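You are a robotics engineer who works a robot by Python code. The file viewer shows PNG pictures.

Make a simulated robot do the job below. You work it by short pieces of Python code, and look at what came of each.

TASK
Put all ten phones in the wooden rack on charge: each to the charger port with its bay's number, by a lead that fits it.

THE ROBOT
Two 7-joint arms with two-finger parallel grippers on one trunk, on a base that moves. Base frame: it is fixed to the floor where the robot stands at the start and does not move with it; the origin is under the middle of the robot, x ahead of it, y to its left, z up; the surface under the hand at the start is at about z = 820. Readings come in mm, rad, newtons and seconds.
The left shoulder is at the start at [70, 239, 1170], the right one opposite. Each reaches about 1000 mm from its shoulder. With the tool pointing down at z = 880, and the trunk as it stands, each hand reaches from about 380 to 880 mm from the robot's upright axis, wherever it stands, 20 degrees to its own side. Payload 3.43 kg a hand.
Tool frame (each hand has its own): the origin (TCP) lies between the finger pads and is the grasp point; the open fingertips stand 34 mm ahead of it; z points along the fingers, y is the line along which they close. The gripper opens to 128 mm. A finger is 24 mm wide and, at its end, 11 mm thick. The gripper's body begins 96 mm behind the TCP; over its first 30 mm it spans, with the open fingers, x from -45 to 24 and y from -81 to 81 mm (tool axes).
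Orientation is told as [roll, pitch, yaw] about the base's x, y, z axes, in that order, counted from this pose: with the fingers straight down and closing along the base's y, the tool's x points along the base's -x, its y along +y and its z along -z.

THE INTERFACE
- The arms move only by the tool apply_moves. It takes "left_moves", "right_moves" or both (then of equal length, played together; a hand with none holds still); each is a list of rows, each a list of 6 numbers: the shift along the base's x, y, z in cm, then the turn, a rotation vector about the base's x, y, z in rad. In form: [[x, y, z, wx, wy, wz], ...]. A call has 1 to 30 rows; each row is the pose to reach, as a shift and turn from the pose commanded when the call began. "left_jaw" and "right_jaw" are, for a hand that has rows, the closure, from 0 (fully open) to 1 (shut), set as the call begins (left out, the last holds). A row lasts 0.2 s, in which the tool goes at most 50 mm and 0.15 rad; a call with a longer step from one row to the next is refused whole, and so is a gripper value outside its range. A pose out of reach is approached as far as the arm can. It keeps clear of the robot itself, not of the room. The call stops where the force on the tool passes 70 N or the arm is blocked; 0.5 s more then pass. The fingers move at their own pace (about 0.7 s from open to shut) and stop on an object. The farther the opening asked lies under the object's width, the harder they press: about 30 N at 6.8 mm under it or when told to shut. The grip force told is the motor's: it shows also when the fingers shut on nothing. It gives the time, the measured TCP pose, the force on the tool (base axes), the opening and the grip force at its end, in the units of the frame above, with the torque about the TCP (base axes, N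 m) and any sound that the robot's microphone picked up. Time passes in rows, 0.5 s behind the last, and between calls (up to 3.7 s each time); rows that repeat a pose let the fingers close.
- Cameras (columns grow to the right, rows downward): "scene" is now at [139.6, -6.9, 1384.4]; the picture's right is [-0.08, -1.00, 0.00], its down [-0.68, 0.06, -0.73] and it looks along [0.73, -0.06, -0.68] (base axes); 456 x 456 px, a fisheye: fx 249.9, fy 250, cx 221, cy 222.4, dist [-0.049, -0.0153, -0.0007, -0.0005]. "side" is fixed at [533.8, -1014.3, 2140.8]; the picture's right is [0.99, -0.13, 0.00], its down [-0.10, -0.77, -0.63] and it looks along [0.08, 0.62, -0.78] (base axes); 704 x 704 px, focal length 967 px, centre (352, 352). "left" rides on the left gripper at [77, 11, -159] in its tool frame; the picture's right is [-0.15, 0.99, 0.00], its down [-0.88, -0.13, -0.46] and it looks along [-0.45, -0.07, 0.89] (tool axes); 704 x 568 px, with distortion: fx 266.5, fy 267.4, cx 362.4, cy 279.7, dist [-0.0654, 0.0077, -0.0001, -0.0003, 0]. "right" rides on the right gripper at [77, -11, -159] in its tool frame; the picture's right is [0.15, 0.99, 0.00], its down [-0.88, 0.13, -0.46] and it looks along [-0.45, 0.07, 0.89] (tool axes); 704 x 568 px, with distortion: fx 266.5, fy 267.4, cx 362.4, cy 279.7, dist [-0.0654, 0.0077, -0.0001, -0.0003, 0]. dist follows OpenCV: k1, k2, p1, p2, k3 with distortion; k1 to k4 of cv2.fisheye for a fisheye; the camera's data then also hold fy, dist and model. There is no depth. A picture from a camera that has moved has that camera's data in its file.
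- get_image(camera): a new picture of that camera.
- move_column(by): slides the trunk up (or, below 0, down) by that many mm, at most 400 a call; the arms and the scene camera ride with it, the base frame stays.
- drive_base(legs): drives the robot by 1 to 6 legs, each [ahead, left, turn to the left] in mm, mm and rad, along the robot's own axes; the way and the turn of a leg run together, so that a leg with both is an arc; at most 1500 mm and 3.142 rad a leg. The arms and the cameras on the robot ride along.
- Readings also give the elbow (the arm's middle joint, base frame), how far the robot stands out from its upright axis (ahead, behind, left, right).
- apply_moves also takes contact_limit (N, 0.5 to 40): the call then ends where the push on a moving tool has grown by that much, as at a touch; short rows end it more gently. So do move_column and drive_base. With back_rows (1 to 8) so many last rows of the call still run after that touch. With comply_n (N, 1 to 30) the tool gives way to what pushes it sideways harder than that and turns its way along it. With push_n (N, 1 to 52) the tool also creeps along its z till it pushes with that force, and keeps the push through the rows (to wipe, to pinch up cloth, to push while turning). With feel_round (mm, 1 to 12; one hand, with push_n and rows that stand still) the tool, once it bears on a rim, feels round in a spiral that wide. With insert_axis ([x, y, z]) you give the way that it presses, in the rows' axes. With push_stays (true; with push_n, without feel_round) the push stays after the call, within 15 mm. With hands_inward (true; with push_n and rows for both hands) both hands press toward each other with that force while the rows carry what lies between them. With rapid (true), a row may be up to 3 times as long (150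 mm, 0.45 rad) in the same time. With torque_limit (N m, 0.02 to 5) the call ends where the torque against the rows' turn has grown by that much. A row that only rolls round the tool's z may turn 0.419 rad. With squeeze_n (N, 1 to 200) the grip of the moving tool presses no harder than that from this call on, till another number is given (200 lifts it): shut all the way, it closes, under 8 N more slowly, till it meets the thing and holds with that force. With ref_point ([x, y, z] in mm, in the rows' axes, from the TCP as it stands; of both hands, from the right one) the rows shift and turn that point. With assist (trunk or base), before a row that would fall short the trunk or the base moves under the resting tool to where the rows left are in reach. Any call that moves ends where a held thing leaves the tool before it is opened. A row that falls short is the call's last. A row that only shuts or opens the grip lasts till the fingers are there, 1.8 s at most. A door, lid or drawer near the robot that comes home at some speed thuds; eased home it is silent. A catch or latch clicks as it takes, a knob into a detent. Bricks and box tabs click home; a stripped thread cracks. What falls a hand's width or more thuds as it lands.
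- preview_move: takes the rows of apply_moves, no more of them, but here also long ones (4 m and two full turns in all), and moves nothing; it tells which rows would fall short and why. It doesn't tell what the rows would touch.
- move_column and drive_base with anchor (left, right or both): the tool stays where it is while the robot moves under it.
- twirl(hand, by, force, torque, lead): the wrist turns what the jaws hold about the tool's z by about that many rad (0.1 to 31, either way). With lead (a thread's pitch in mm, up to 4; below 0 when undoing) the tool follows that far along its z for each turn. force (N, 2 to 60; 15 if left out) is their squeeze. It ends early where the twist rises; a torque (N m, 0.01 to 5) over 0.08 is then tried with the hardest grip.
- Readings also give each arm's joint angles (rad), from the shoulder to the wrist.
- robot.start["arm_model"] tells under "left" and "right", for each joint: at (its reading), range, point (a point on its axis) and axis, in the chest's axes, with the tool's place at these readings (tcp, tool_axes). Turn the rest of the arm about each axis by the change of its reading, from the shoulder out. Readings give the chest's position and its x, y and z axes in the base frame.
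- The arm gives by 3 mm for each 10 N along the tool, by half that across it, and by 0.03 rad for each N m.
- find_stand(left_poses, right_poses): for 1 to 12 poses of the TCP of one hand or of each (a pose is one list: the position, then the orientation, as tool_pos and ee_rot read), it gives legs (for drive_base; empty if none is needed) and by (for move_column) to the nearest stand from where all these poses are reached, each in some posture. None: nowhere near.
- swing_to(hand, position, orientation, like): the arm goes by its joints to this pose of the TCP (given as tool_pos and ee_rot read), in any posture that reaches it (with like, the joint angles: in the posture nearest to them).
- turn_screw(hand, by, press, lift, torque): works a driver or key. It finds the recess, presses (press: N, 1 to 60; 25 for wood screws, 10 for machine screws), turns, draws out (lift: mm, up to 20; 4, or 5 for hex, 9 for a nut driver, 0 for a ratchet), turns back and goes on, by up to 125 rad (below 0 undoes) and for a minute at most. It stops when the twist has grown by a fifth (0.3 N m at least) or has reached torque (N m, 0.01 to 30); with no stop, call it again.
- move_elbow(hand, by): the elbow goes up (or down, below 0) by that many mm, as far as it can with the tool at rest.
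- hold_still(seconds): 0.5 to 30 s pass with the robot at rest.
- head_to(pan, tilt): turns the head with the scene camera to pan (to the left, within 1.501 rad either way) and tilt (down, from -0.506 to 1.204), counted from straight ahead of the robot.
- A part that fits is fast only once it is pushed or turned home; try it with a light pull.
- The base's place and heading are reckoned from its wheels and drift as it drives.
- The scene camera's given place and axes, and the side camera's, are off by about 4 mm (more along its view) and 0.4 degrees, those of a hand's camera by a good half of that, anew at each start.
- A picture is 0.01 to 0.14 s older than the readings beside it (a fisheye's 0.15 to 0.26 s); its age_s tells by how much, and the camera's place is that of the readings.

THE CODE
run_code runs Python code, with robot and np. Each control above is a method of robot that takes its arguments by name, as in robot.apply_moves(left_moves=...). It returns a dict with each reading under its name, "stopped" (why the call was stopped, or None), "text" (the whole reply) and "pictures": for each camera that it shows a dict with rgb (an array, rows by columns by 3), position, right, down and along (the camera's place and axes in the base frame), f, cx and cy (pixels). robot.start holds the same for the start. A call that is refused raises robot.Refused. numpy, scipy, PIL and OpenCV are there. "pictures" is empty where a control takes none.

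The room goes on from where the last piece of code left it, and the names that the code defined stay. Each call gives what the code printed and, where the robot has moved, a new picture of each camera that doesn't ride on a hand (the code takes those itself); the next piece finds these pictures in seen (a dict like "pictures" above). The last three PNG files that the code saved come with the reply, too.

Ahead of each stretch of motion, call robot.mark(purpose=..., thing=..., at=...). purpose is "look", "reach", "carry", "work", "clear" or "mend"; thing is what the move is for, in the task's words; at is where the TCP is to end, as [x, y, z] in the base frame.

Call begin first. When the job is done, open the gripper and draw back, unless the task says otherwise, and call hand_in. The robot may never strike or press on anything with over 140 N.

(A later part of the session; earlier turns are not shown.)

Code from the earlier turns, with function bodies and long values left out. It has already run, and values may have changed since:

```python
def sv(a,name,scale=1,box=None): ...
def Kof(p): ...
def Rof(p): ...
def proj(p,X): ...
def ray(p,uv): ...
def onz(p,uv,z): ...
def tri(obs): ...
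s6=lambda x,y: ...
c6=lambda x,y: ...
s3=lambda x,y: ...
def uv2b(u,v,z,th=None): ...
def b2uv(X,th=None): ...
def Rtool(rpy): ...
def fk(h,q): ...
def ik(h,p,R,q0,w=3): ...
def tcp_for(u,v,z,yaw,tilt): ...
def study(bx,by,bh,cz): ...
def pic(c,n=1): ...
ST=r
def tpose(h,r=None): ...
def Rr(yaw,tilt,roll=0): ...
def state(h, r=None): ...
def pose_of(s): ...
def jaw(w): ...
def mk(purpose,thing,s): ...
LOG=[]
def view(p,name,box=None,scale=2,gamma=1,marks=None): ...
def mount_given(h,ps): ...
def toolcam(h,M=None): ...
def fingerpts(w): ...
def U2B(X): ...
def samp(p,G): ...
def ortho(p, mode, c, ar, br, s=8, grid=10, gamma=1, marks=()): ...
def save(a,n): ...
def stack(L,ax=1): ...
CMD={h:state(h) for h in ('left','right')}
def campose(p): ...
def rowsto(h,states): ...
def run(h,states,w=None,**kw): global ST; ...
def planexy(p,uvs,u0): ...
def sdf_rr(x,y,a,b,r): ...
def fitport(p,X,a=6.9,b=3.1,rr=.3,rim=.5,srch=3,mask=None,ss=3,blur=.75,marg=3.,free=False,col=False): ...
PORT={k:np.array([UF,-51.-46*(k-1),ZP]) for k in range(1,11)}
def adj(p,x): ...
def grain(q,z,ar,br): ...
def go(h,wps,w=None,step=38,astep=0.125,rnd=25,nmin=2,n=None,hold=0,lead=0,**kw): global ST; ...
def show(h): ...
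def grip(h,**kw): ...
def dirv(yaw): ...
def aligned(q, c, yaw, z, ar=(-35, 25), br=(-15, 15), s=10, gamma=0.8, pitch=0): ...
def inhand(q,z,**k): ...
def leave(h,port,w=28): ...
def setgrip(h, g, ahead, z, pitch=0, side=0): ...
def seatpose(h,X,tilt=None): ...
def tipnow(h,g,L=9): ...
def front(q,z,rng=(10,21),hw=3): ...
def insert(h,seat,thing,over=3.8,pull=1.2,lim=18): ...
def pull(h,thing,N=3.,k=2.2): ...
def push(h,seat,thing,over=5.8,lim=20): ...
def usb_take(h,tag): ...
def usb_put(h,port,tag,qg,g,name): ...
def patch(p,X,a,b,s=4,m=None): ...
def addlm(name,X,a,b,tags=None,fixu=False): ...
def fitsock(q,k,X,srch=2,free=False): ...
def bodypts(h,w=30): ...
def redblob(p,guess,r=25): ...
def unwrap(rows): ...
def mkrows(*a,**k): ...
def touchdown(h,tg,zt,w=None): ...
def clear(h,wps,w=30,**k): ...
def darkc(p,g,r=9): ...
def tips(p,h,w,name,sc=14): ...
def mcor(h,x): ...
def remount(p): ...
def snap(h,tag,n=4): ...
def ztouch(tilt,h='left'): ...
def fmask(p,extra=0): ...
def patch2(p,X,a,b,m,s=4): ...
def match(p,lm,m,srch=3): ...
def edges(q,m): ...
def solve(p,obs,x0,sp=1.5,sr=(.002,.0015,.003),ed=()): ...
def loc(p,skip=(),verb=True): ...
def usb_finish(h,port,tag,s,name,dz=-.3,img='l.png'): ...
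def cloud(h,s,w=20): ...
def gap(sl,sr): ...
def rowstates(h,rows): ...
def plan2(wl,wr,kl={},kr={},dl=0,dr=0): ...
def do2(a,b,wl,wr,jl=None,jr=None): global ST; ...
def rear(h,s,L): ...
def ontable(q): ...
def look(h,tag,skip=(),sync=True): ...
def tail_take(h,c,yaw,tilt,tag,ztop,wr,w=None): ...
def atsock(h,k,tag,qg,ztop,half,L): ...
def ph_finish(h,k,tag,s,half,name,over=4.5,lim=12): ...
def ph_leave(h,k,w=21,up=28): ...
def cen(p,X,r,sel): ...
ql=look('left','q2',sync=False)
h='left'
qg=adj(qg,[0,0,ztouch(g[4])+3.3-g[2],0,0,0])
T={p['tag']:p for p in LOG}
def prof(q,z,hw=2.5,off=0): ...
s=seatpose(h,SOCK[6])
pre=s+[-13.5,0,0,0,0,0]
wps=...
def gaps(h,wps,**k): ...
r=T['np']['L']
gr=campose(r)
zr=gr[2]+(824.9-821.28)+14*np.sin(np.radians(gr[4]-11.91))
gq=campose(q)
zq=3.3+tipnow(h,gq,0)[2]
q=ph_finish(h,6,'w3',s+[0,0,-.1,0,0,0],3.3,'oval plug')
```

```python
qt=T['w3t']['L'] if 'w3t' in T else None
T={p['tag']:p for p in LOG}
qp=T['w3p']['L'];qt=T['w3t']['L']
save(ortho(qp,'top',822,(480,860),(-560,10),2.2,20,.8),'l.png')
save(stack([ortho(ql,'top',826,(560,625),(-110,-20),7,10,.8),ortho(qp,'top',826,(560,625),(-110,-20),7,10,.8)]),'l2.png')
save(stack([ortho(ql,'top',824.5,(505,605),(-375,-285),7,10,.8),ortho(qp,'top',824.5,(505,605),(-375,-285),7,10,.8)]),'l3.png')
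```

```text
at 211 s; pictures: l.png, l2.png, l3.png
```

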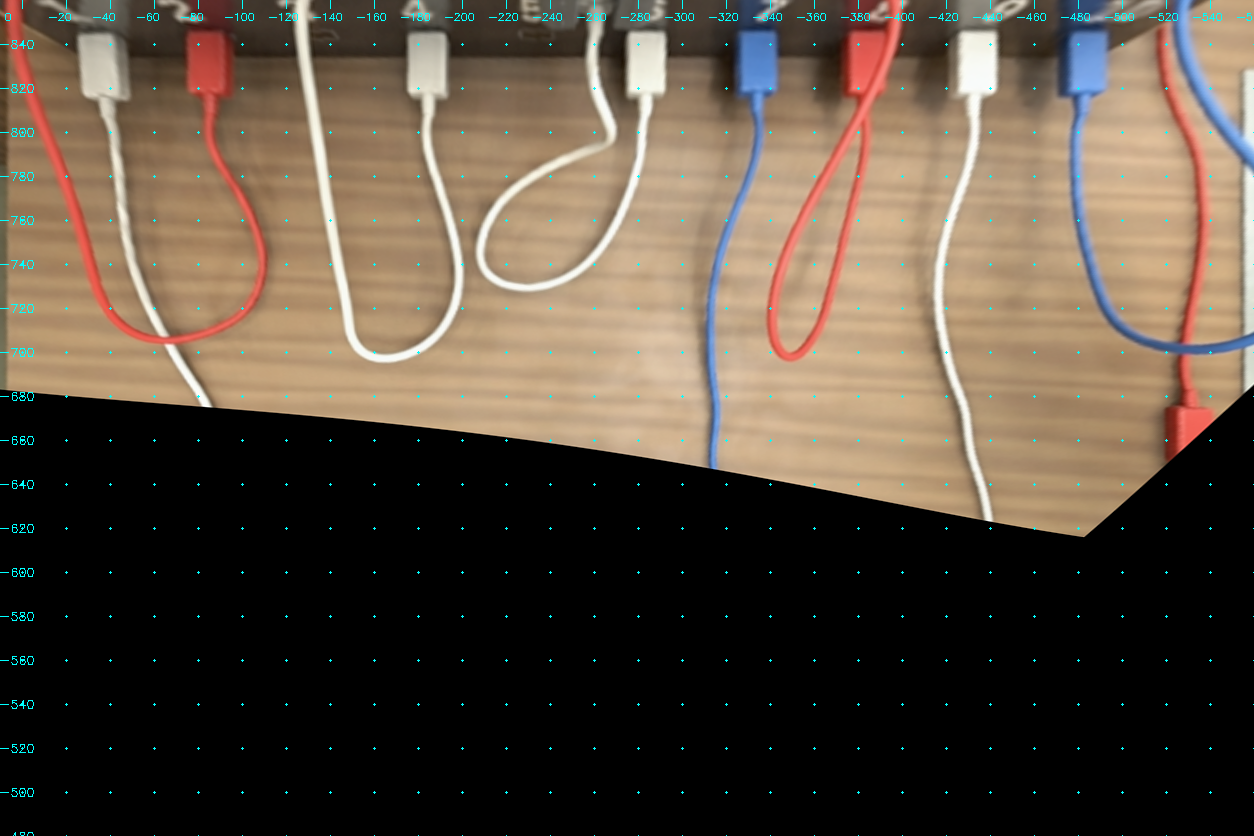

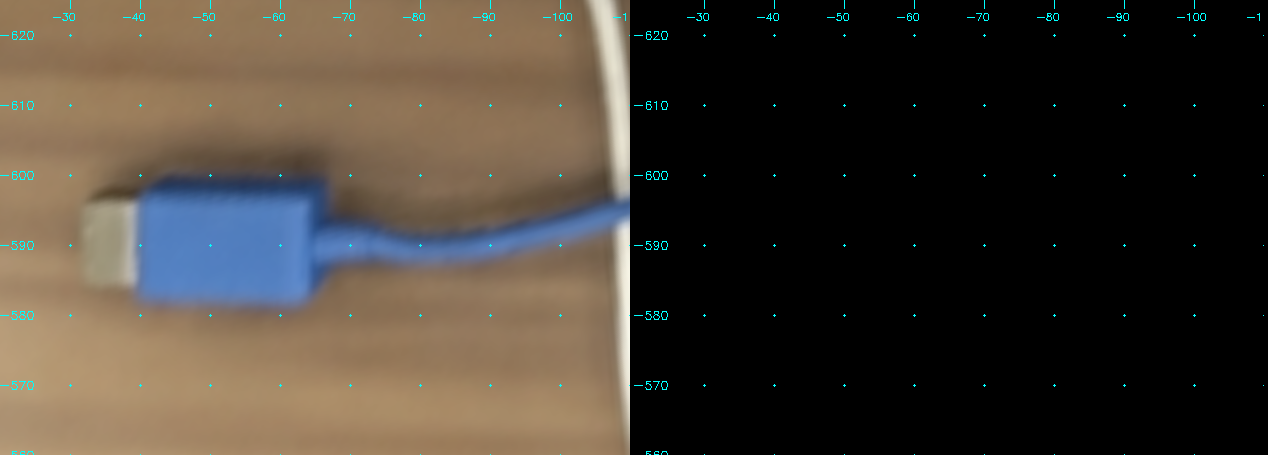

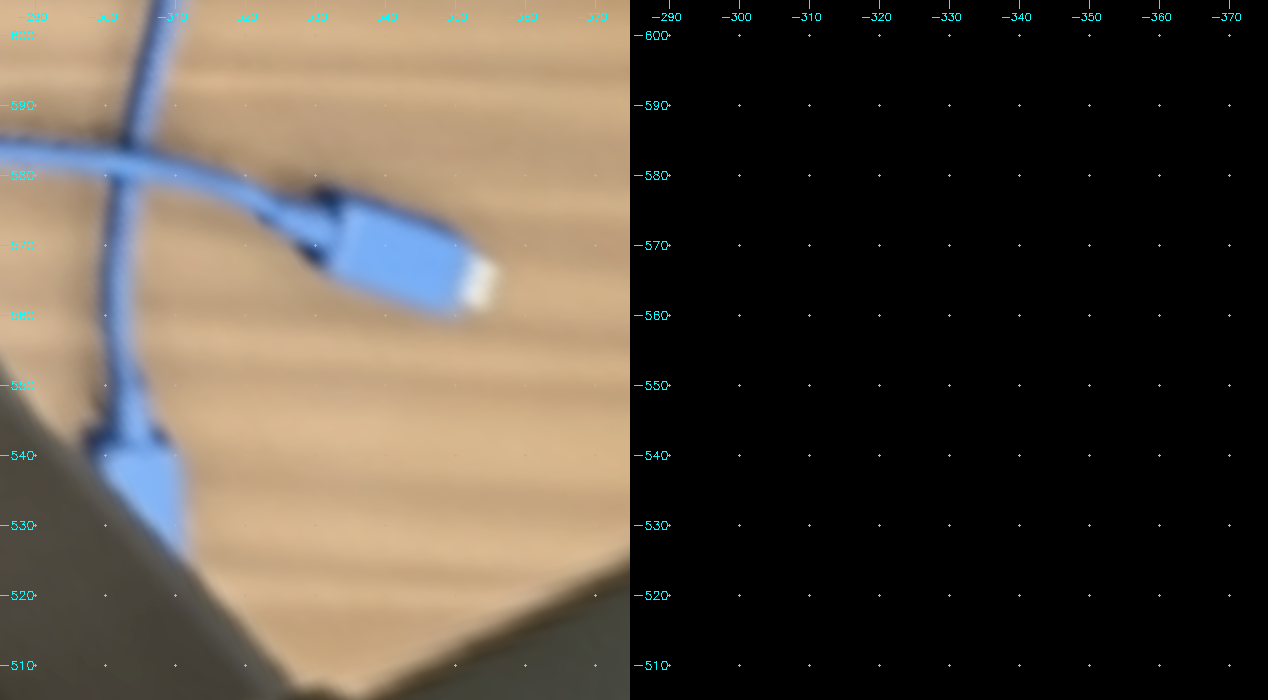

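```python
h='left'
ph_leave(h,6)
hov=[589.9,-62,848,91,22]
wps=[(770,-225,935,12,13),(640,-100,900,70,20),hov]
clear(h,wps,w=27);gaps(h,wps)
mk('reach','USB plug of the loose blue lead',[589.8,-55.4,ztouch(22),91,22])
go(h,wps,w=27)
q=look(h,'s1');print(campose(q))
save(aligned(q,(589.8,-55.4),91,826,(-25,35),(-25,25),12),'l.png');view(q,'l2.png',None,1.6)
```

```text
left t 212.9 cmd [ 817.32 -258.13  928.06   -0.33    9.73   -0.04] rd [ 818.05 -255.99  928.51   -0.59    9.91    0.  ] F [-0.1   0.03  0.1 ] w 21.0 g 0.1 stop: None
rows 15 rack clearance [25, 47, 63, 76, 89, 95, 100, 107, 114, 123, 132, 141, 153, 163, 164] | every row is in reach
gap [107, 102, 101, 102, 105, 108, 113, 114, 117, 121, 127, 136, 145, 151, 154]
left t 216.4 cmd [589.9 -62.  848.   91.   22.    0. ] rd [590.03 -60.74 850.1   90.23  22.12  -0.27] F [-0.72  0.74  0.5 ] w 27.1 g 0.1 stop: None
s1 d1 d2 L2 edges 3 dx [-0.06 -1.35 -1.36] drot [ 0.11 -0.01  0.49] rms 0.09 hand [589.24 -64.85 847.63  90.76  22.18  -0.21]
[589.24 -64.85 847.63  90.76  22.18  -0.21]
at 216 s; pictures: scene, side, l.png, l2.png
```

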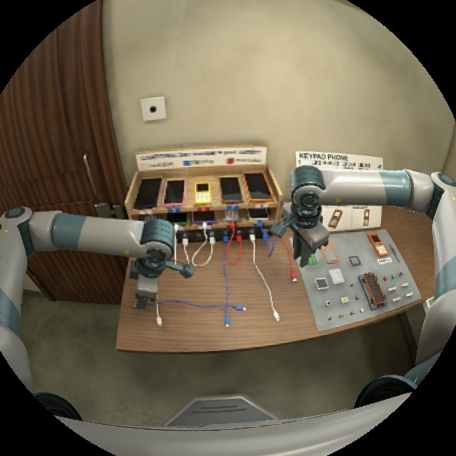

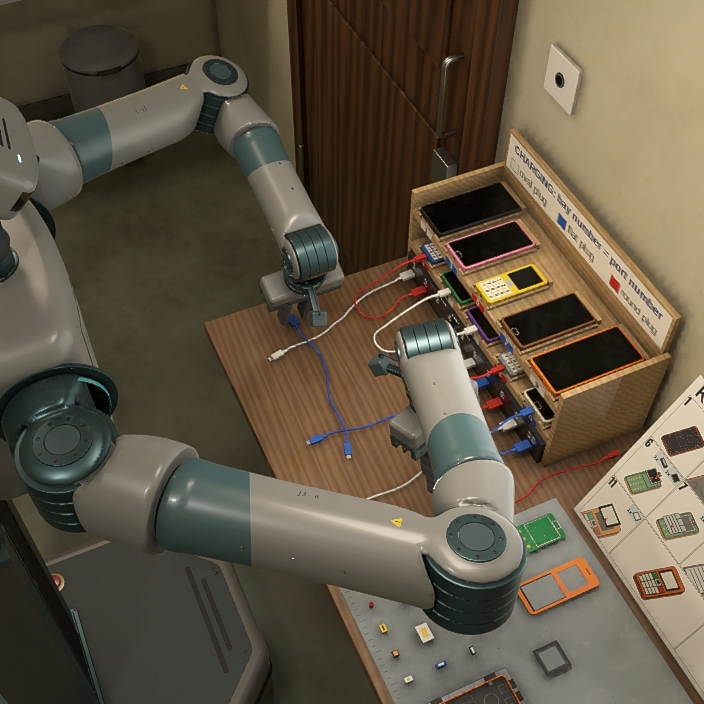

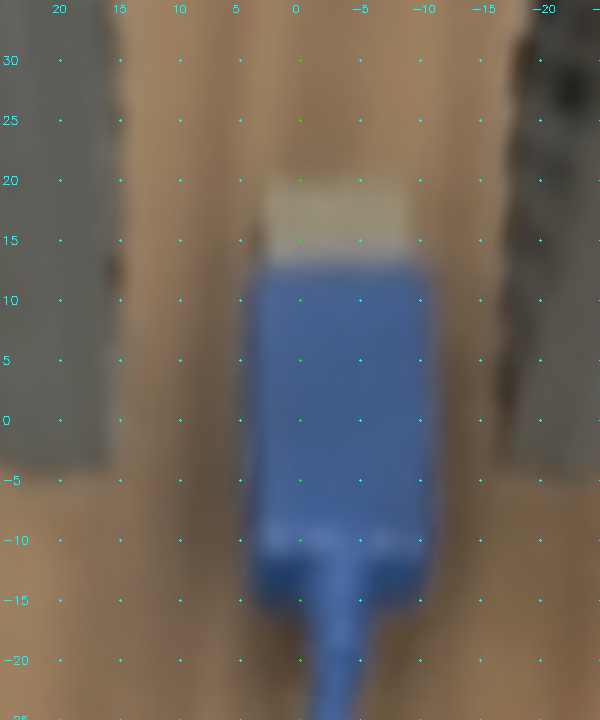

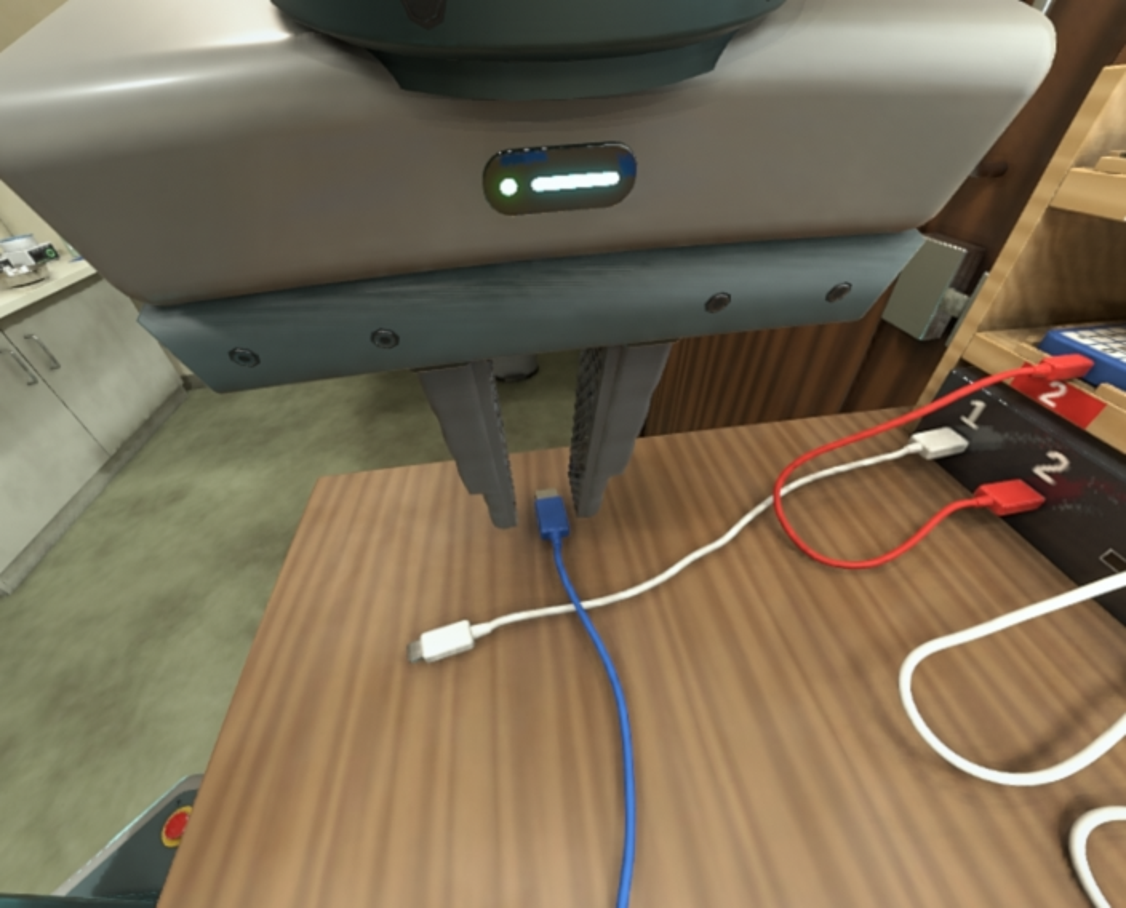

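```python
touchdown(h,[593.1,-57.9,0,91,22],ztouch(22));assert ST['stopped']
q=look(h,'st',sync=False);g=campose(q);print('touch height off by',g[2]-ztouch(g[4],h));q=ontable(q)
CMD[h]=campose(q);grip(h);assert 13.5<ST['left_grip_width']<16
qg=ontable(look(h,'sg',sync=False));g=campose(qg);ah=front(qg,826);CMD[h]=g.copy();print(g,ah)
setgrip(h,g,ah,822.2);qgL=qg
save(stack([inhand(q,826,s=14),inhand(qg,826,s=14)]),'l.png')
```

```text
left t 219.2 cmd [593.1 -57.9 818.8  91.   22.    0. ] rd [592.84 -52.77 824.39  90.5   22.06  -0.16] F [ 0.28  1.27 -1.5 ] w 27.1 g 0.2 stop: stopped in row 11 (left hand): the force on the tool changed by as much as was asked; the commanded pose now lies on the row's line, as far along as the tool got
st d1 d2 L2 edges 4 dx [ 1.51 -1.41 -3.07] drot [ 0.09 -0.01  0.48] rms 0.11 hand [593.49 -57.05 822.52  91.01  22.18  -0.13]
touch height off by -0.8111854265788452
left t 219.8 cmd [593.49 -57.05 823.33  91.01  22.18  -0.13] rd [594.01 -52.83 824.49  90.54  22.06  -0.05] F [ 0.67 -0.2   0.  ] w 14.9 g 30.1 stop: None
sg d1 d2 L2 edges 3 dx [ 1.8  -1.34 -1.89] drot [ 0.09 -0.02  0.49] rms 0.09 hand [593.43 -56.56 822.95  91.01  22.13  -0.05]
[593.43 -56.56 823.32  91.01  22.13  -0.05] 15.49999999999998
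at 220 s; pictures: scene, side, l.png
```

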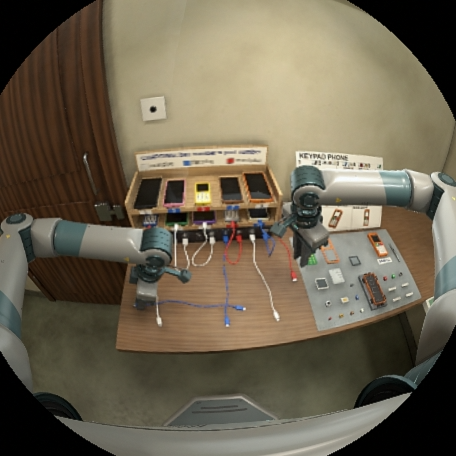

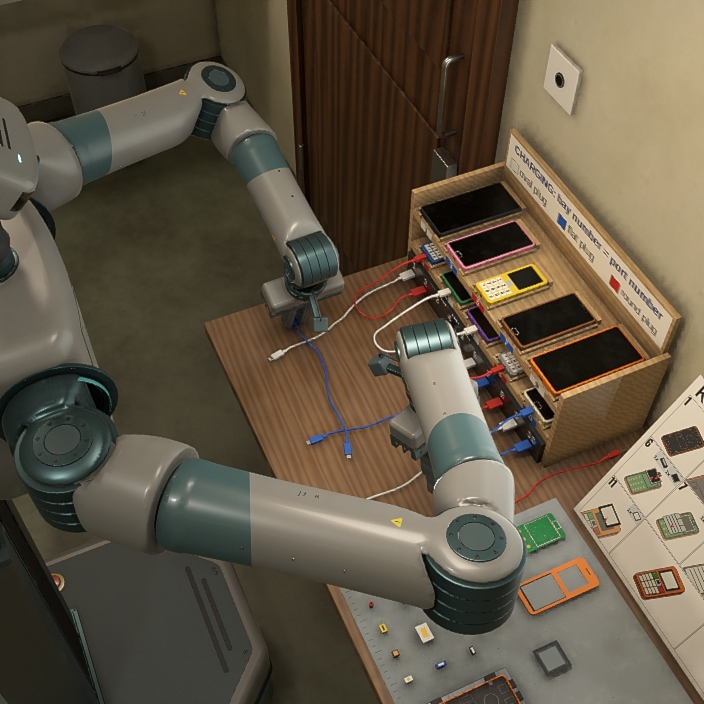

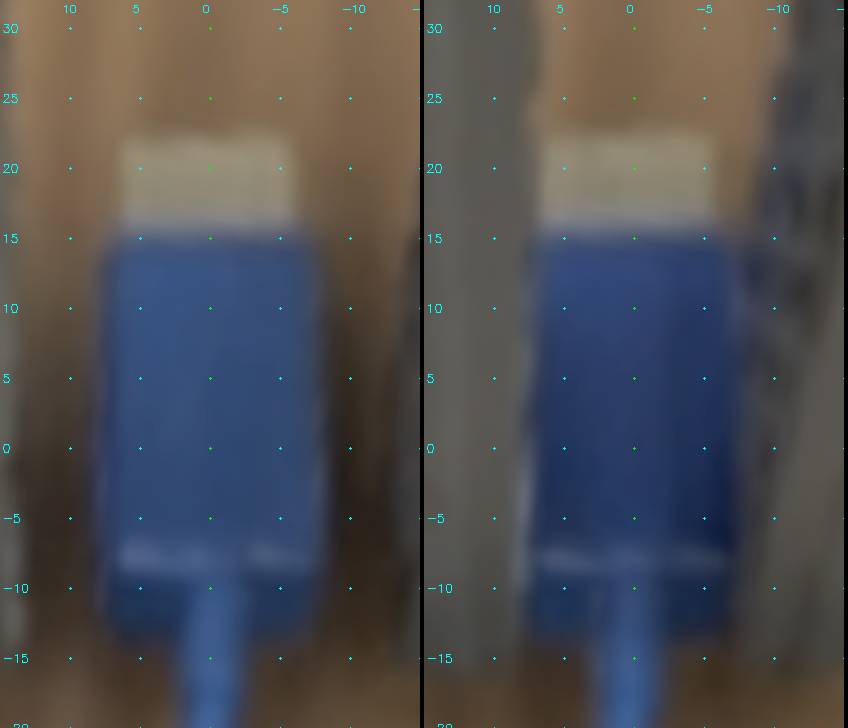

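```python
rg=[569.5,-338.3,821.3,-110,12];rh=[571.5,-332.6,846,-110,12]
for L in ([615,-100,862,15,22],[600,-100,862,15,22],[600,-95,862,0,22],[615,-100,862,0,22],[600,-95,860,30,22],[630,-100,862,0,22],[610,-90,855,10,22],[640,-105,870,-10,22]):
    e=np.array(L[:3])-np.r_[20*dirv(L[3]),0]
    print(L,gap(L,rg),gap(L,rh),np.linalg.norm(e-[575,-325,821]).round())
print(np.linalg.norm(np.array([593.4,-76,822])-[575,-325,821]))
```

```text
[615, -100, 862, 15, 22] 3.0 2.0 225.0
[600, -100, 862, 15, 22] 7.0 3.0 224.0
[600, -95, 862, 0, 22] 18.0 18.0 234.0
[615, -100, 862, 0, 22] 11.0 8.0 230.0
[600, -95, 860, 30, 22] 2.0 1.0 224.0
[630, -100, 862, 0, 22] 12.0 6.0 231.0
[610, -90, 855, 10, 22] 17.0 13.0 235.0
[640, -105, 870, -10, 22] 14.0 7.0 233.0
249.68091637127574
at 220 s; pictures: none, as the robot has not moved
```

```python
for L in ([620,-100,862,15,22,25],[620,-100,862,15,22,-25],[620,-100,862,10,22,-20],[620,-100,862,10,22,-30],[620,-103,862,5,22,-22]):
    e=np.array(L[:3])-np.r_[20*dirv(L[3]),0]
    print(L,gap(L,rg),gap(L,rh),np.linalg.norm(e-[575,-325,821]).round())
```

```text
[620, -100, 862, 15, 22, 25] 1.0 2.0 225.0
[620, -100, 862, 15, 22, -25] 61.0 60.0 225.0
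[620, -100, 862, 10, 22, -20] 54.0 53.0 227.0
[620, -100, 862, 10, 22, -30] 78.0 77.0 227.0
[620, -103, 862, 5, 22, -22] 60.0 59.0 225.0
at 220 s; pictures: none, as the robot has not moved
```

```python
wl=[(594,-61,840,86,22,0),(618,-102,862,12,22,-22)]
wr=[(600,-400,895,-95,12),rh]
a,b,ok=plan2(wl,wr,dict(astep=.135),dict(step=30),dr=5)
mg=min(gap(x,y) for x,y in zip(rowstates('left',a),rowstates('right',b)))
assert ok and mg>30
mk('reach','flat plug of the loose blue lead (left hand lifts its USB plug)',rg)
do2(a,b,wl,wr,jr=22)
h='right';q=look(h,'t1');print(campose(q))
save(aligned(q,(569.5,-338.3),-110,824.5,(-35,35),(-30,30),12),'l.png');view(q,'l2.png',None,1.6)
```

```text
14 gap [156, 148, 148, 158, 173, 175, 169, 151, 129, 112, 97, 78, 63, 55]
every row is in reach
left t 223.8 cmd [ 618. -102.  862.   12.   22.  -22.] rd [618.94 -99.37 863.06  11.99  21.51 -21.96] F [-0.53 -0.36 -0.2 ] w 14.9 g 30.0 stop: None
right t 223.8 cmd [ 571.5 -332.6  846.  -110.    12.     0. ] rd [ 571.27 -331.65  845.84 -110.17   11.97   -0.11] F [ 0.01 -0.32 -1.  ] w 21.9 g 0.0 stop: None
t1 d9 d10 L10 edges 2 dx [ 0.34  0.18 -1.35] drot [-0.08  0.03  0.2 ] rms 0.03 hand [ 572.45 -332.93  846.65 -109.97   12.      0.02]
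[ 572.45 -332.93  846.65 -109.97   12.      0.02]
at 224 s; pictures: scene, side, l.png, l2.png
```

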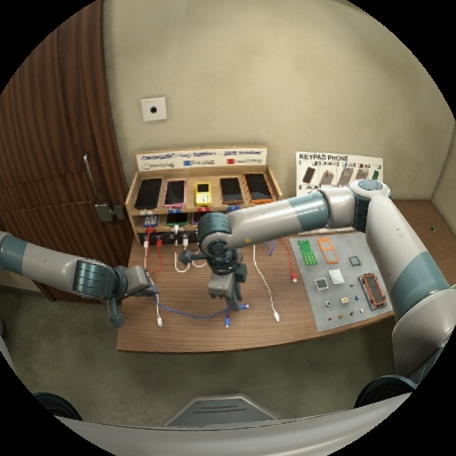

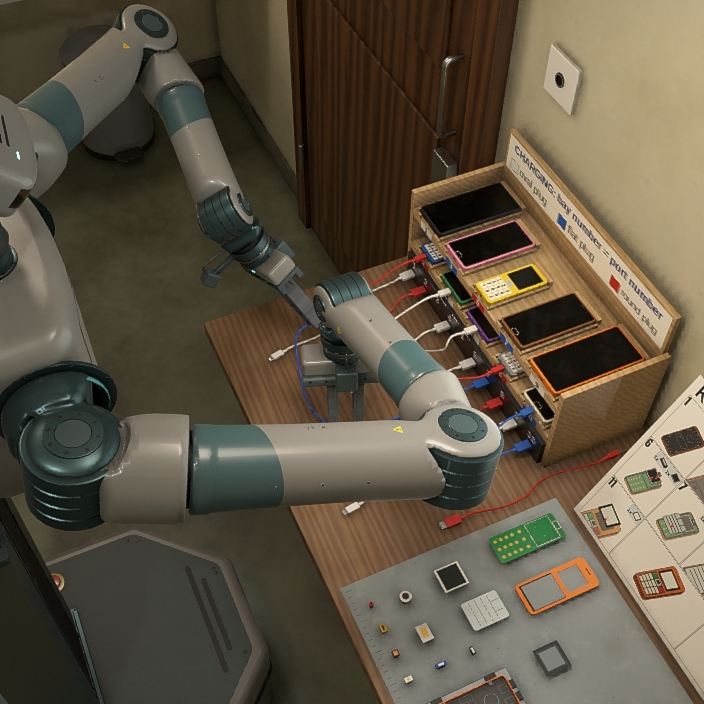

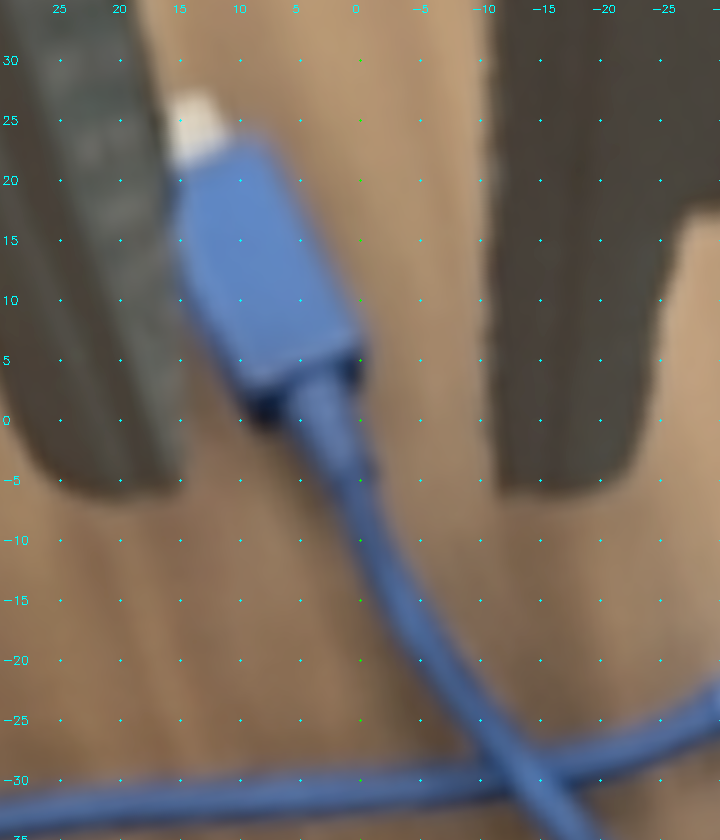

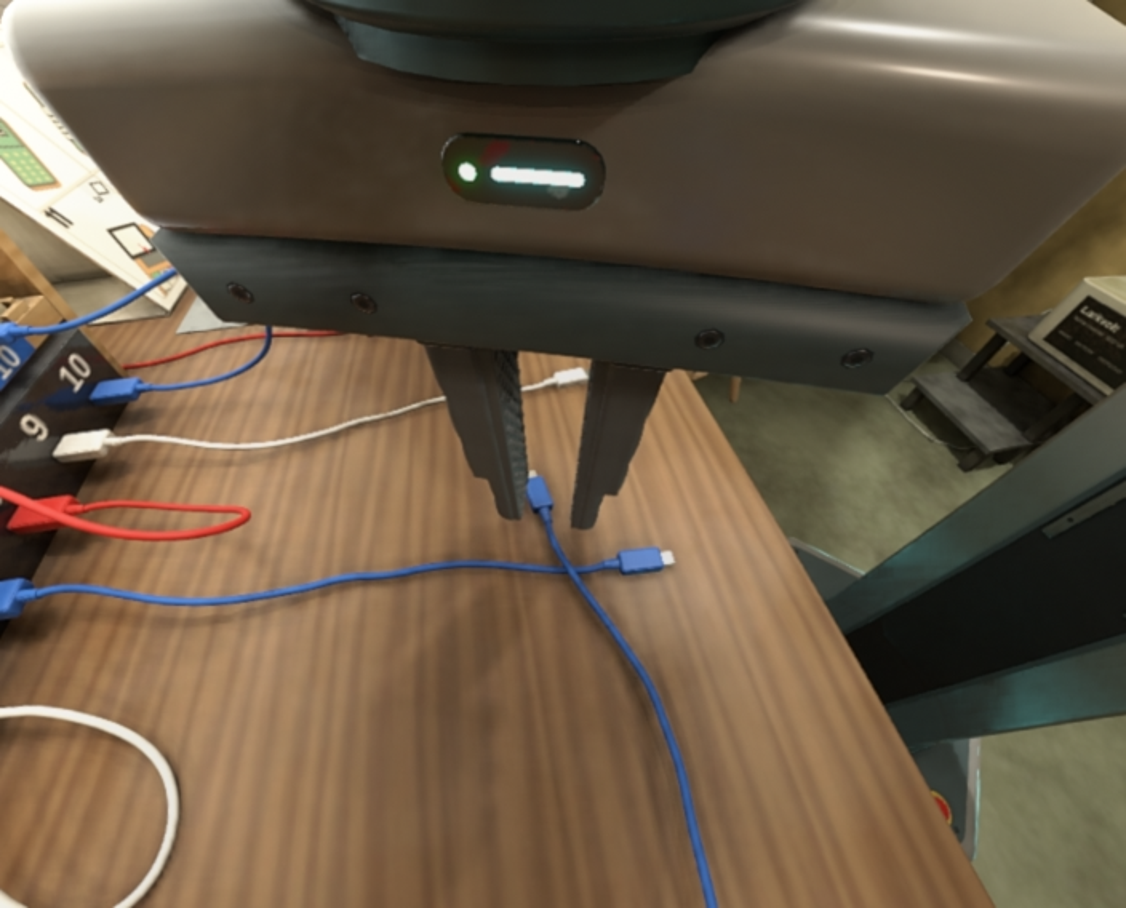

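```python
def at(c,yaw,al,lat): d=dirv(yaw);return np.array(c[:2])+al*d+lat*np.array([-d[1],d[0]])
fr=at((569.5,-338.3),-110,22.1,12.5);c=fr-13.8*dirv(-86);print(c)
save(aligned(q,c,-86,824.5,(-22,25),(-15,15),18),'l.png')
print(gap(CMD['left'],[c[0],c[1],821,-86,12]))
```

```text
[ 572.72 -349.58]
60.0
at 224 s; pictures: l.png
```

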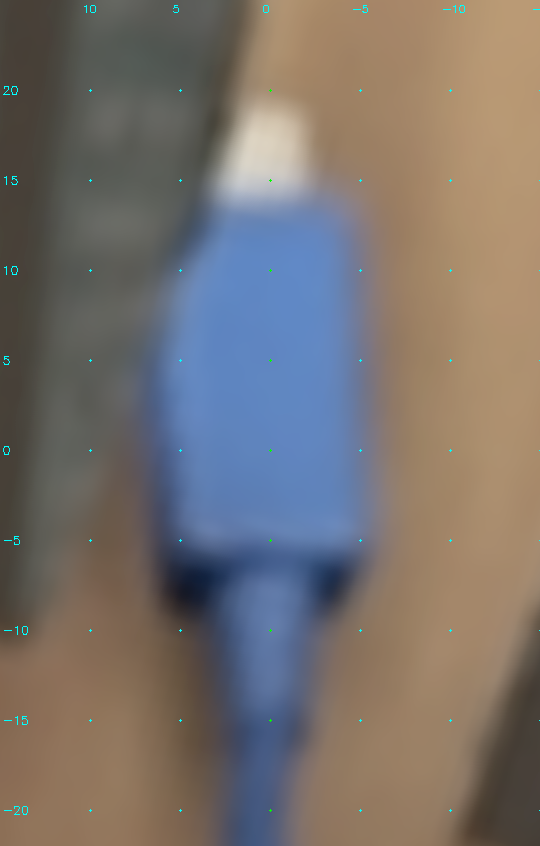

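```python
c=at(c,-86,0,.1)
mk('reach','flat plug of the blue lead',[c[0],c[1],821.3,-84.3,12])
qgR,g,ah=tail_take('right',c,-84.3,12,'t',824.5,(9.5,12.5))
```

```text
right t 226.5 cmd [ 572.82 -349.57  818.49  -84.3    12.      0.  ] rd [ 571.14 -349.86  822.65  -84.69   12.03   -0.22] F [ 0.41 -0.02  0.1 ] w 21.9 g 0.0 stop: stopped in row 11 (right hand): the force on the tool changed by as much as was asked; the commanded pose now lies on the row's line, as far along as the tool got
tt d7 L8 edges 2 dx [-0.24 -0.38 -2.3 ] drot [-0.1   0.03  0.19] rms 0.15 hand [ 573.22 -350.54  822.21  -84.48   12.23   -0.14]
touch height off by -0.8295476539989295
right t 227.0 cmd [ 573.22 -350.54  823.04  -84.48   12.23   -0.14] rd [ 570.92 -347.89  823.35  -84.73   12.09   -0.39] F [ 0.51 -0.05 -0.4 ] w 10.8 g 30.0 stop: None
tg d7 L8 edges 2 dx [-0.68 -1.61 -1.22] drot [-0.12  0.03  0.16] rms 0.15 hand [ 573.43 -349.91  822.52  -84.5    12.3    -0.24]
[ 573.43 -349.91  823.06  -84.5    12.3    -0.24] ahead 13.599999999999993
at 227 s; pictures: scene, side, l.png
```

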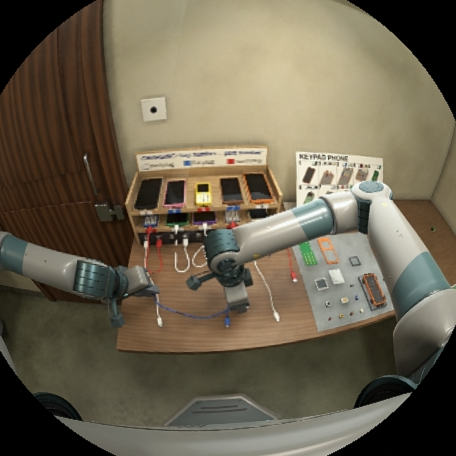

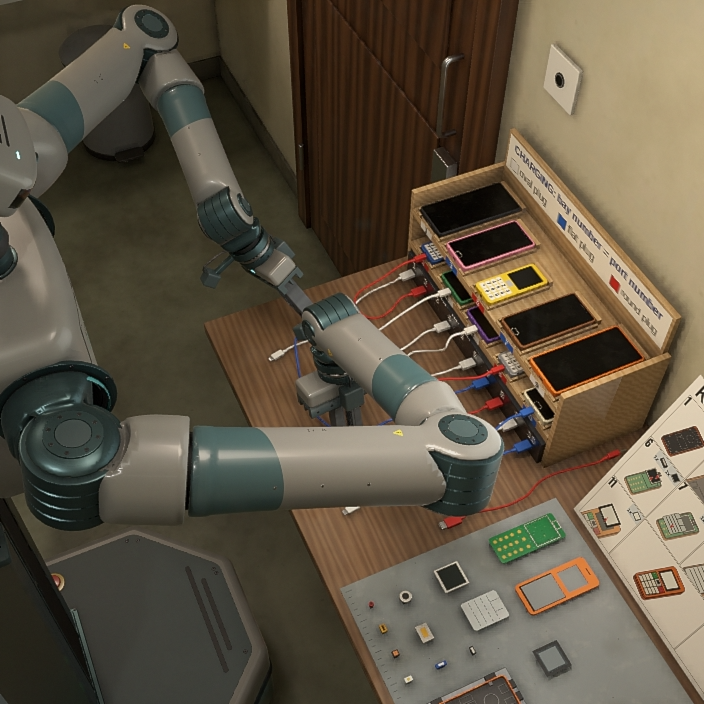

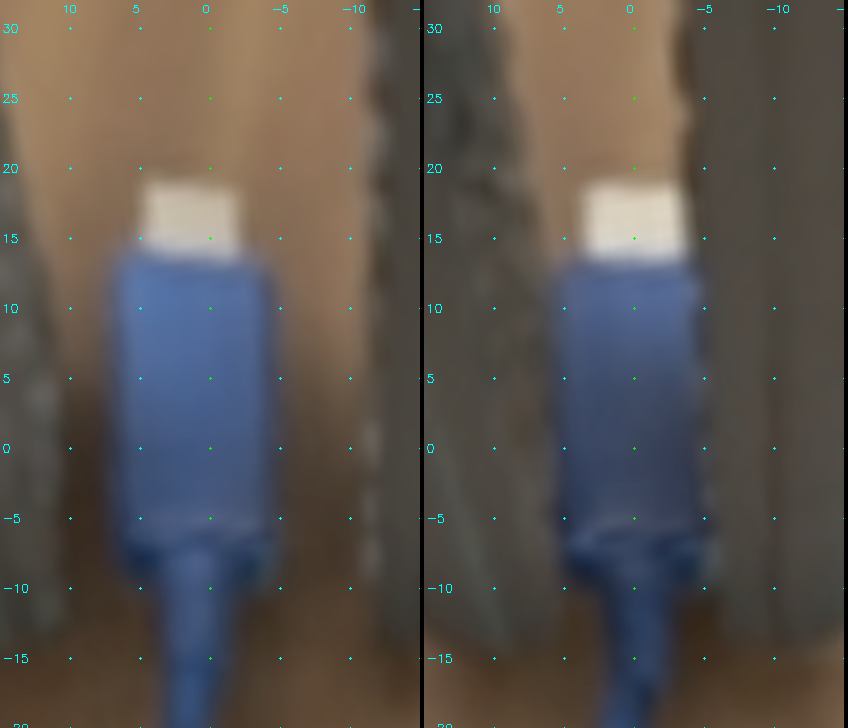

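```python
setgrip('right',g,13.6,821.4)
sL=seatpose('left',PORT[3]);preL=sL+[-14.5,0,0,0,0,0];print(sL)
def rel(s,back=20): p,R=pose_of(np.r_[s,0][:6]);return np.array(s[:3])-np.r_[back*dirv(s[3]),0]
wl=[(665,-118,895,8,22,-14),(735,-131,895,2,22,-3),(785,-139,852,0,sL[4],0),preL]
for R_ in ([690,-300,915,-50,12,0],[690,-300,915,-50,12,15],[700,-305,915,-40,12,18],[690,-300,915,-35,12,18],[680,-300,905,-45,12,20]):
    print(R_,gap(sL,R_),np.linalg.norm(rel(sL)-rel(R_)).round())
wr=[(580,-345,850,-80,12,3),(630,-322,900,-62,12,12),(690,-300,915,-45,12,18)]
a,b,ok=plan2(wl,wr,dict(n=12),dict(n=12))
print([int(np.linalg.norm(rel(x)-rel(y))) for x,y in zip(rowstates('left',a),rowstates('right',b))])
```

```text
[ 819.5  -143.    841.12    0.     22.13    0.  ]
[690, -300, 915, -50, 12, 0] 9.0 201.0
[690, -300, 915, -50, 12, 15] 40.0 201.0
[700, -305, 915, -40, 12, 18] 52.0 202.0
[690, -300, 915, -35, 12, 18] 49.0 206.0
[680, -300, 905, -45, 12, 20] 51.0 206.0
12 gap [54, 48, 47, 58, 56, 53, 43, 35, 34, 46, 48, 46]
every row is in reach
[224, 216, 209, 203, 199, 196, 194, 192, 191, 192, 193, 194]
at 227 s; pictures: scene, side
```

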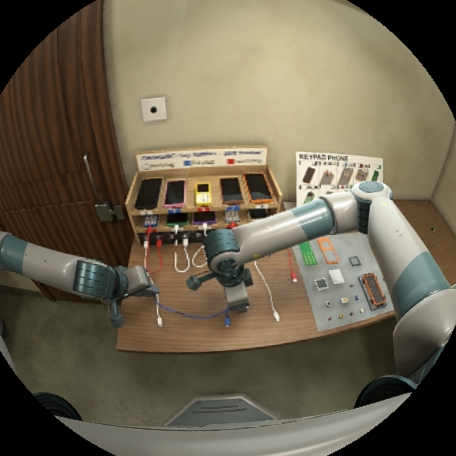

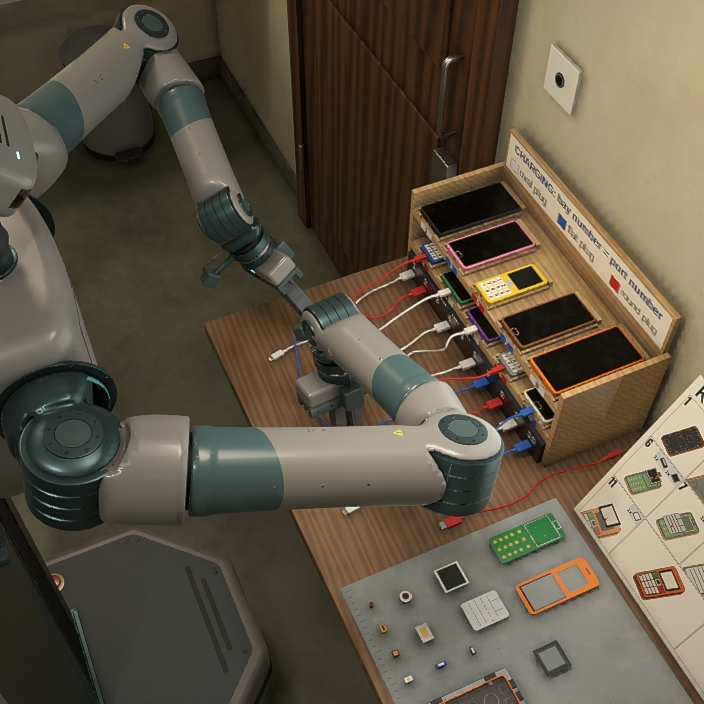

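```python
assert ok
mk('carry','blue lead: USB plug to port 3',preL)
do2(a,b,wl,wr)
h='left';q=look(h,'sp');gq=campose(q);print('tip err',tipnow(h,gq,9)-PORT[3]);X=PORT[3]
save(stack([inhand(qgL,826,s=14,gamma=.7),inhand(q,3.8+tipnow(h,gq,0)[2],s=14,gamma=.7),ortho(q,'front',835,(X[2]-18,X[2]+14),(X[1]-15,X[1]+15),14,5,.6,marks=[(X[2],X[1])])]),'l.png');view(q,'l2.png',(0,0,704,440),2)
```

```text
left t 230.9 cmd [ 805.   -143.    841.12    0.     22.13    0.  ] rd [ 806.32 -140.4   841.75   -0.29   21.89   -0.11] F [ 0.04 -0.22 -0.4 ] w 14.9 g 29.5 stop: None
right t 230.9 cmd [ 690. -300.  915.  -45.   12.   18.] rd [ 686.74 -298.24  914.45  -45.17   11.64   18.09] F [ 0.06  0.19 -0.1 ] w 10.8 g 29.5 stop: None
sp p3 p5 d2 d3 d5 d6 d7 d8 L8 L10 L7 edges 7 dx [-1.57 -2.56 -0.19] drot [ 0.11 -0.02  0.44] rms 0.09 hand [ 803.8  -142.09  840.29    0.21   22.      0.14]
tip err [-6.7   1.01 -0.88]
at 231 s; pictures: scene, side, l.png, l2.png
```

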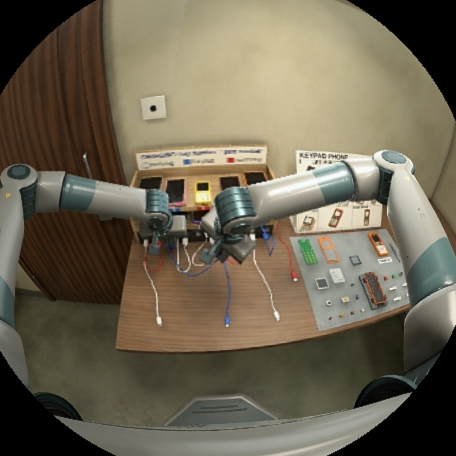

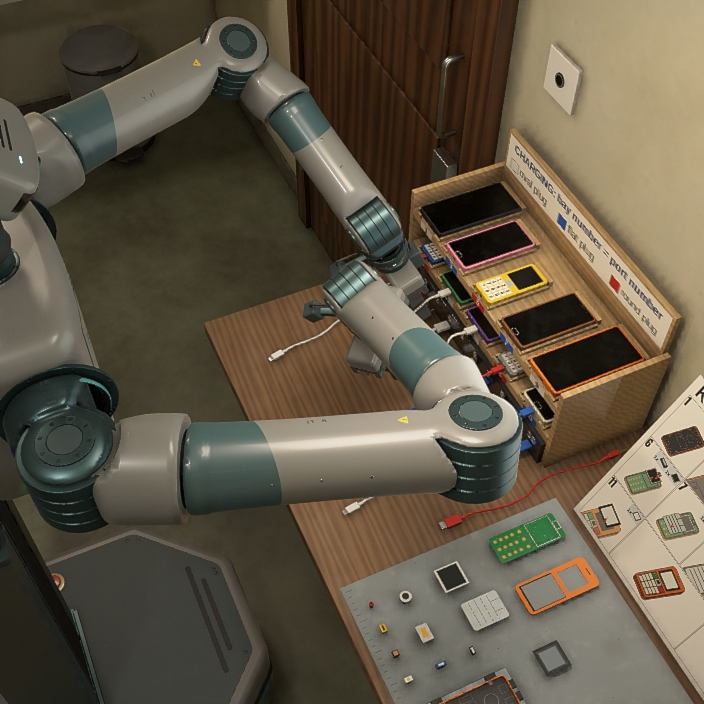

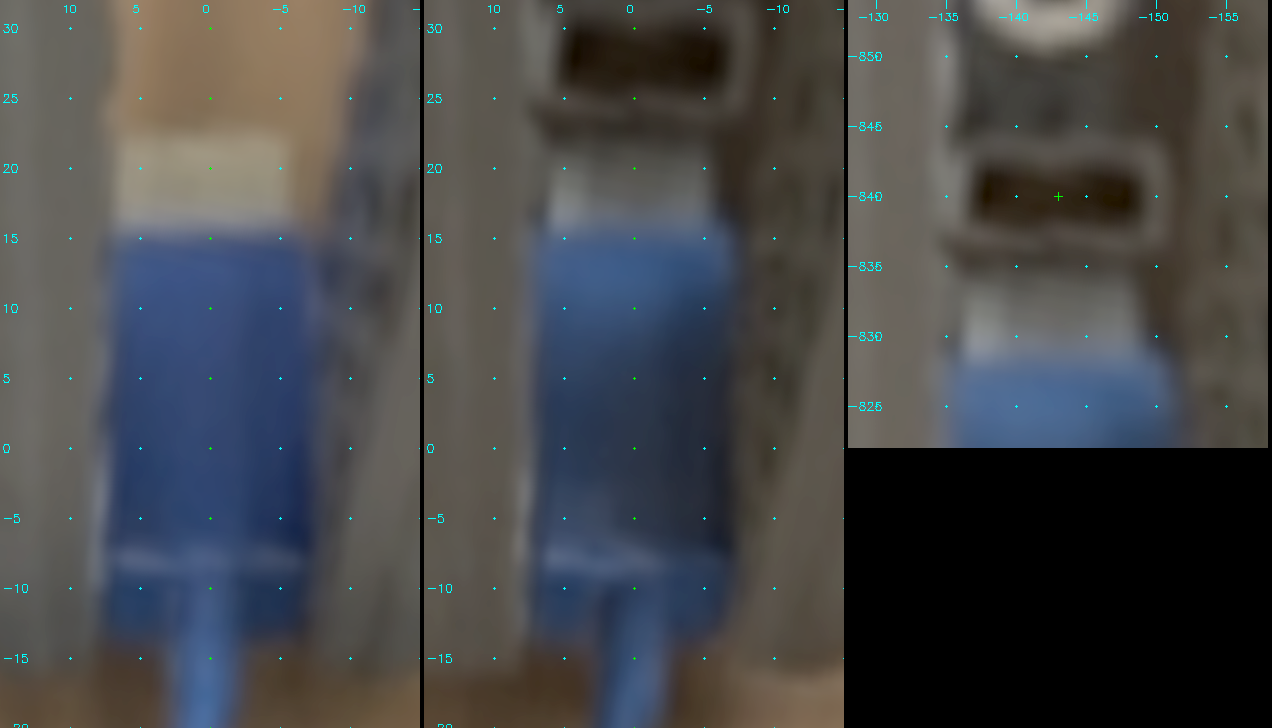

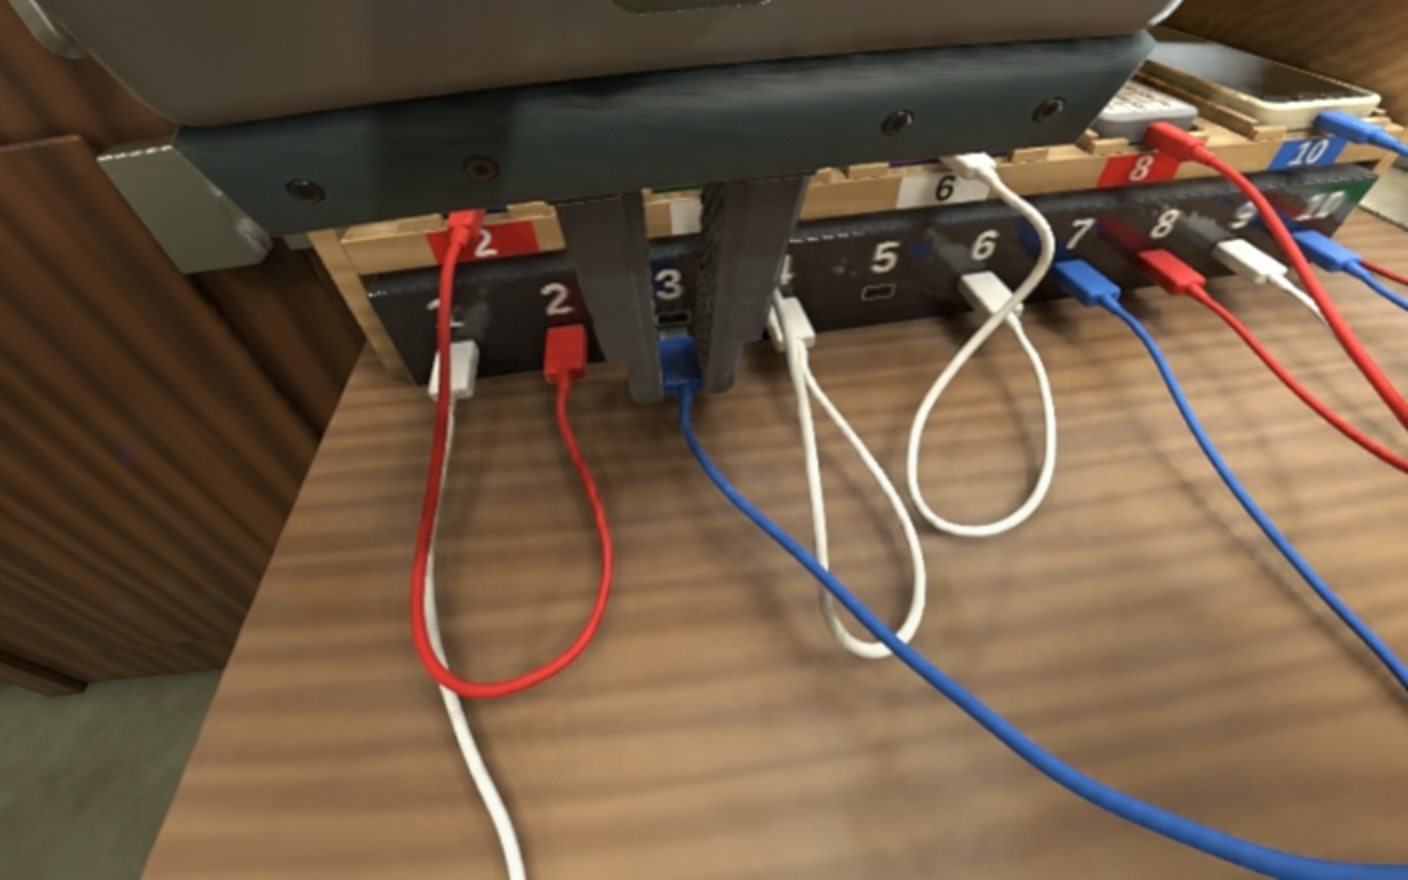

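```python
q=usb_finish('left',3,'s',sL+[0,-.2,0,0,0,0],'blue USB plug')
view(q,'l2.png',(0,0,704,440),2)
```

```text
left t 233.3 cmd [ 825.3  -143.2   840.82    0.     22.13    0.  ] rd [ 819.2  -142.27  842.94   -0.41   21.37    0.32] F [-16.54   0.91   4.7 ] w 14.9 g 29.9 stop: None
    ['heard: snap']
left t 234.1 cmd [ 815.9  -143.2   840.82    0.     22.13    0.  ] rd [ 819.28 -142.22  842.67   -0.41   22.4     0.16] F [ 1.38 -0.62 -0.9 ] w 14.9 g 30.2 stop: None
si p5 d2 d3 d5 d6 d8 L6 L8 L10 L7 edges 6 dx [-1.53 -0.14 -1.85] drot [ 0.09 -0.03  0.52] rms 0.1 hand [ 818.13 -143.62  841.11    0.1    22.44    0.33]
face [ 833.64 -143.59  840.07]
at 234 s; pictures: scene, side, l.png, l2.png
```

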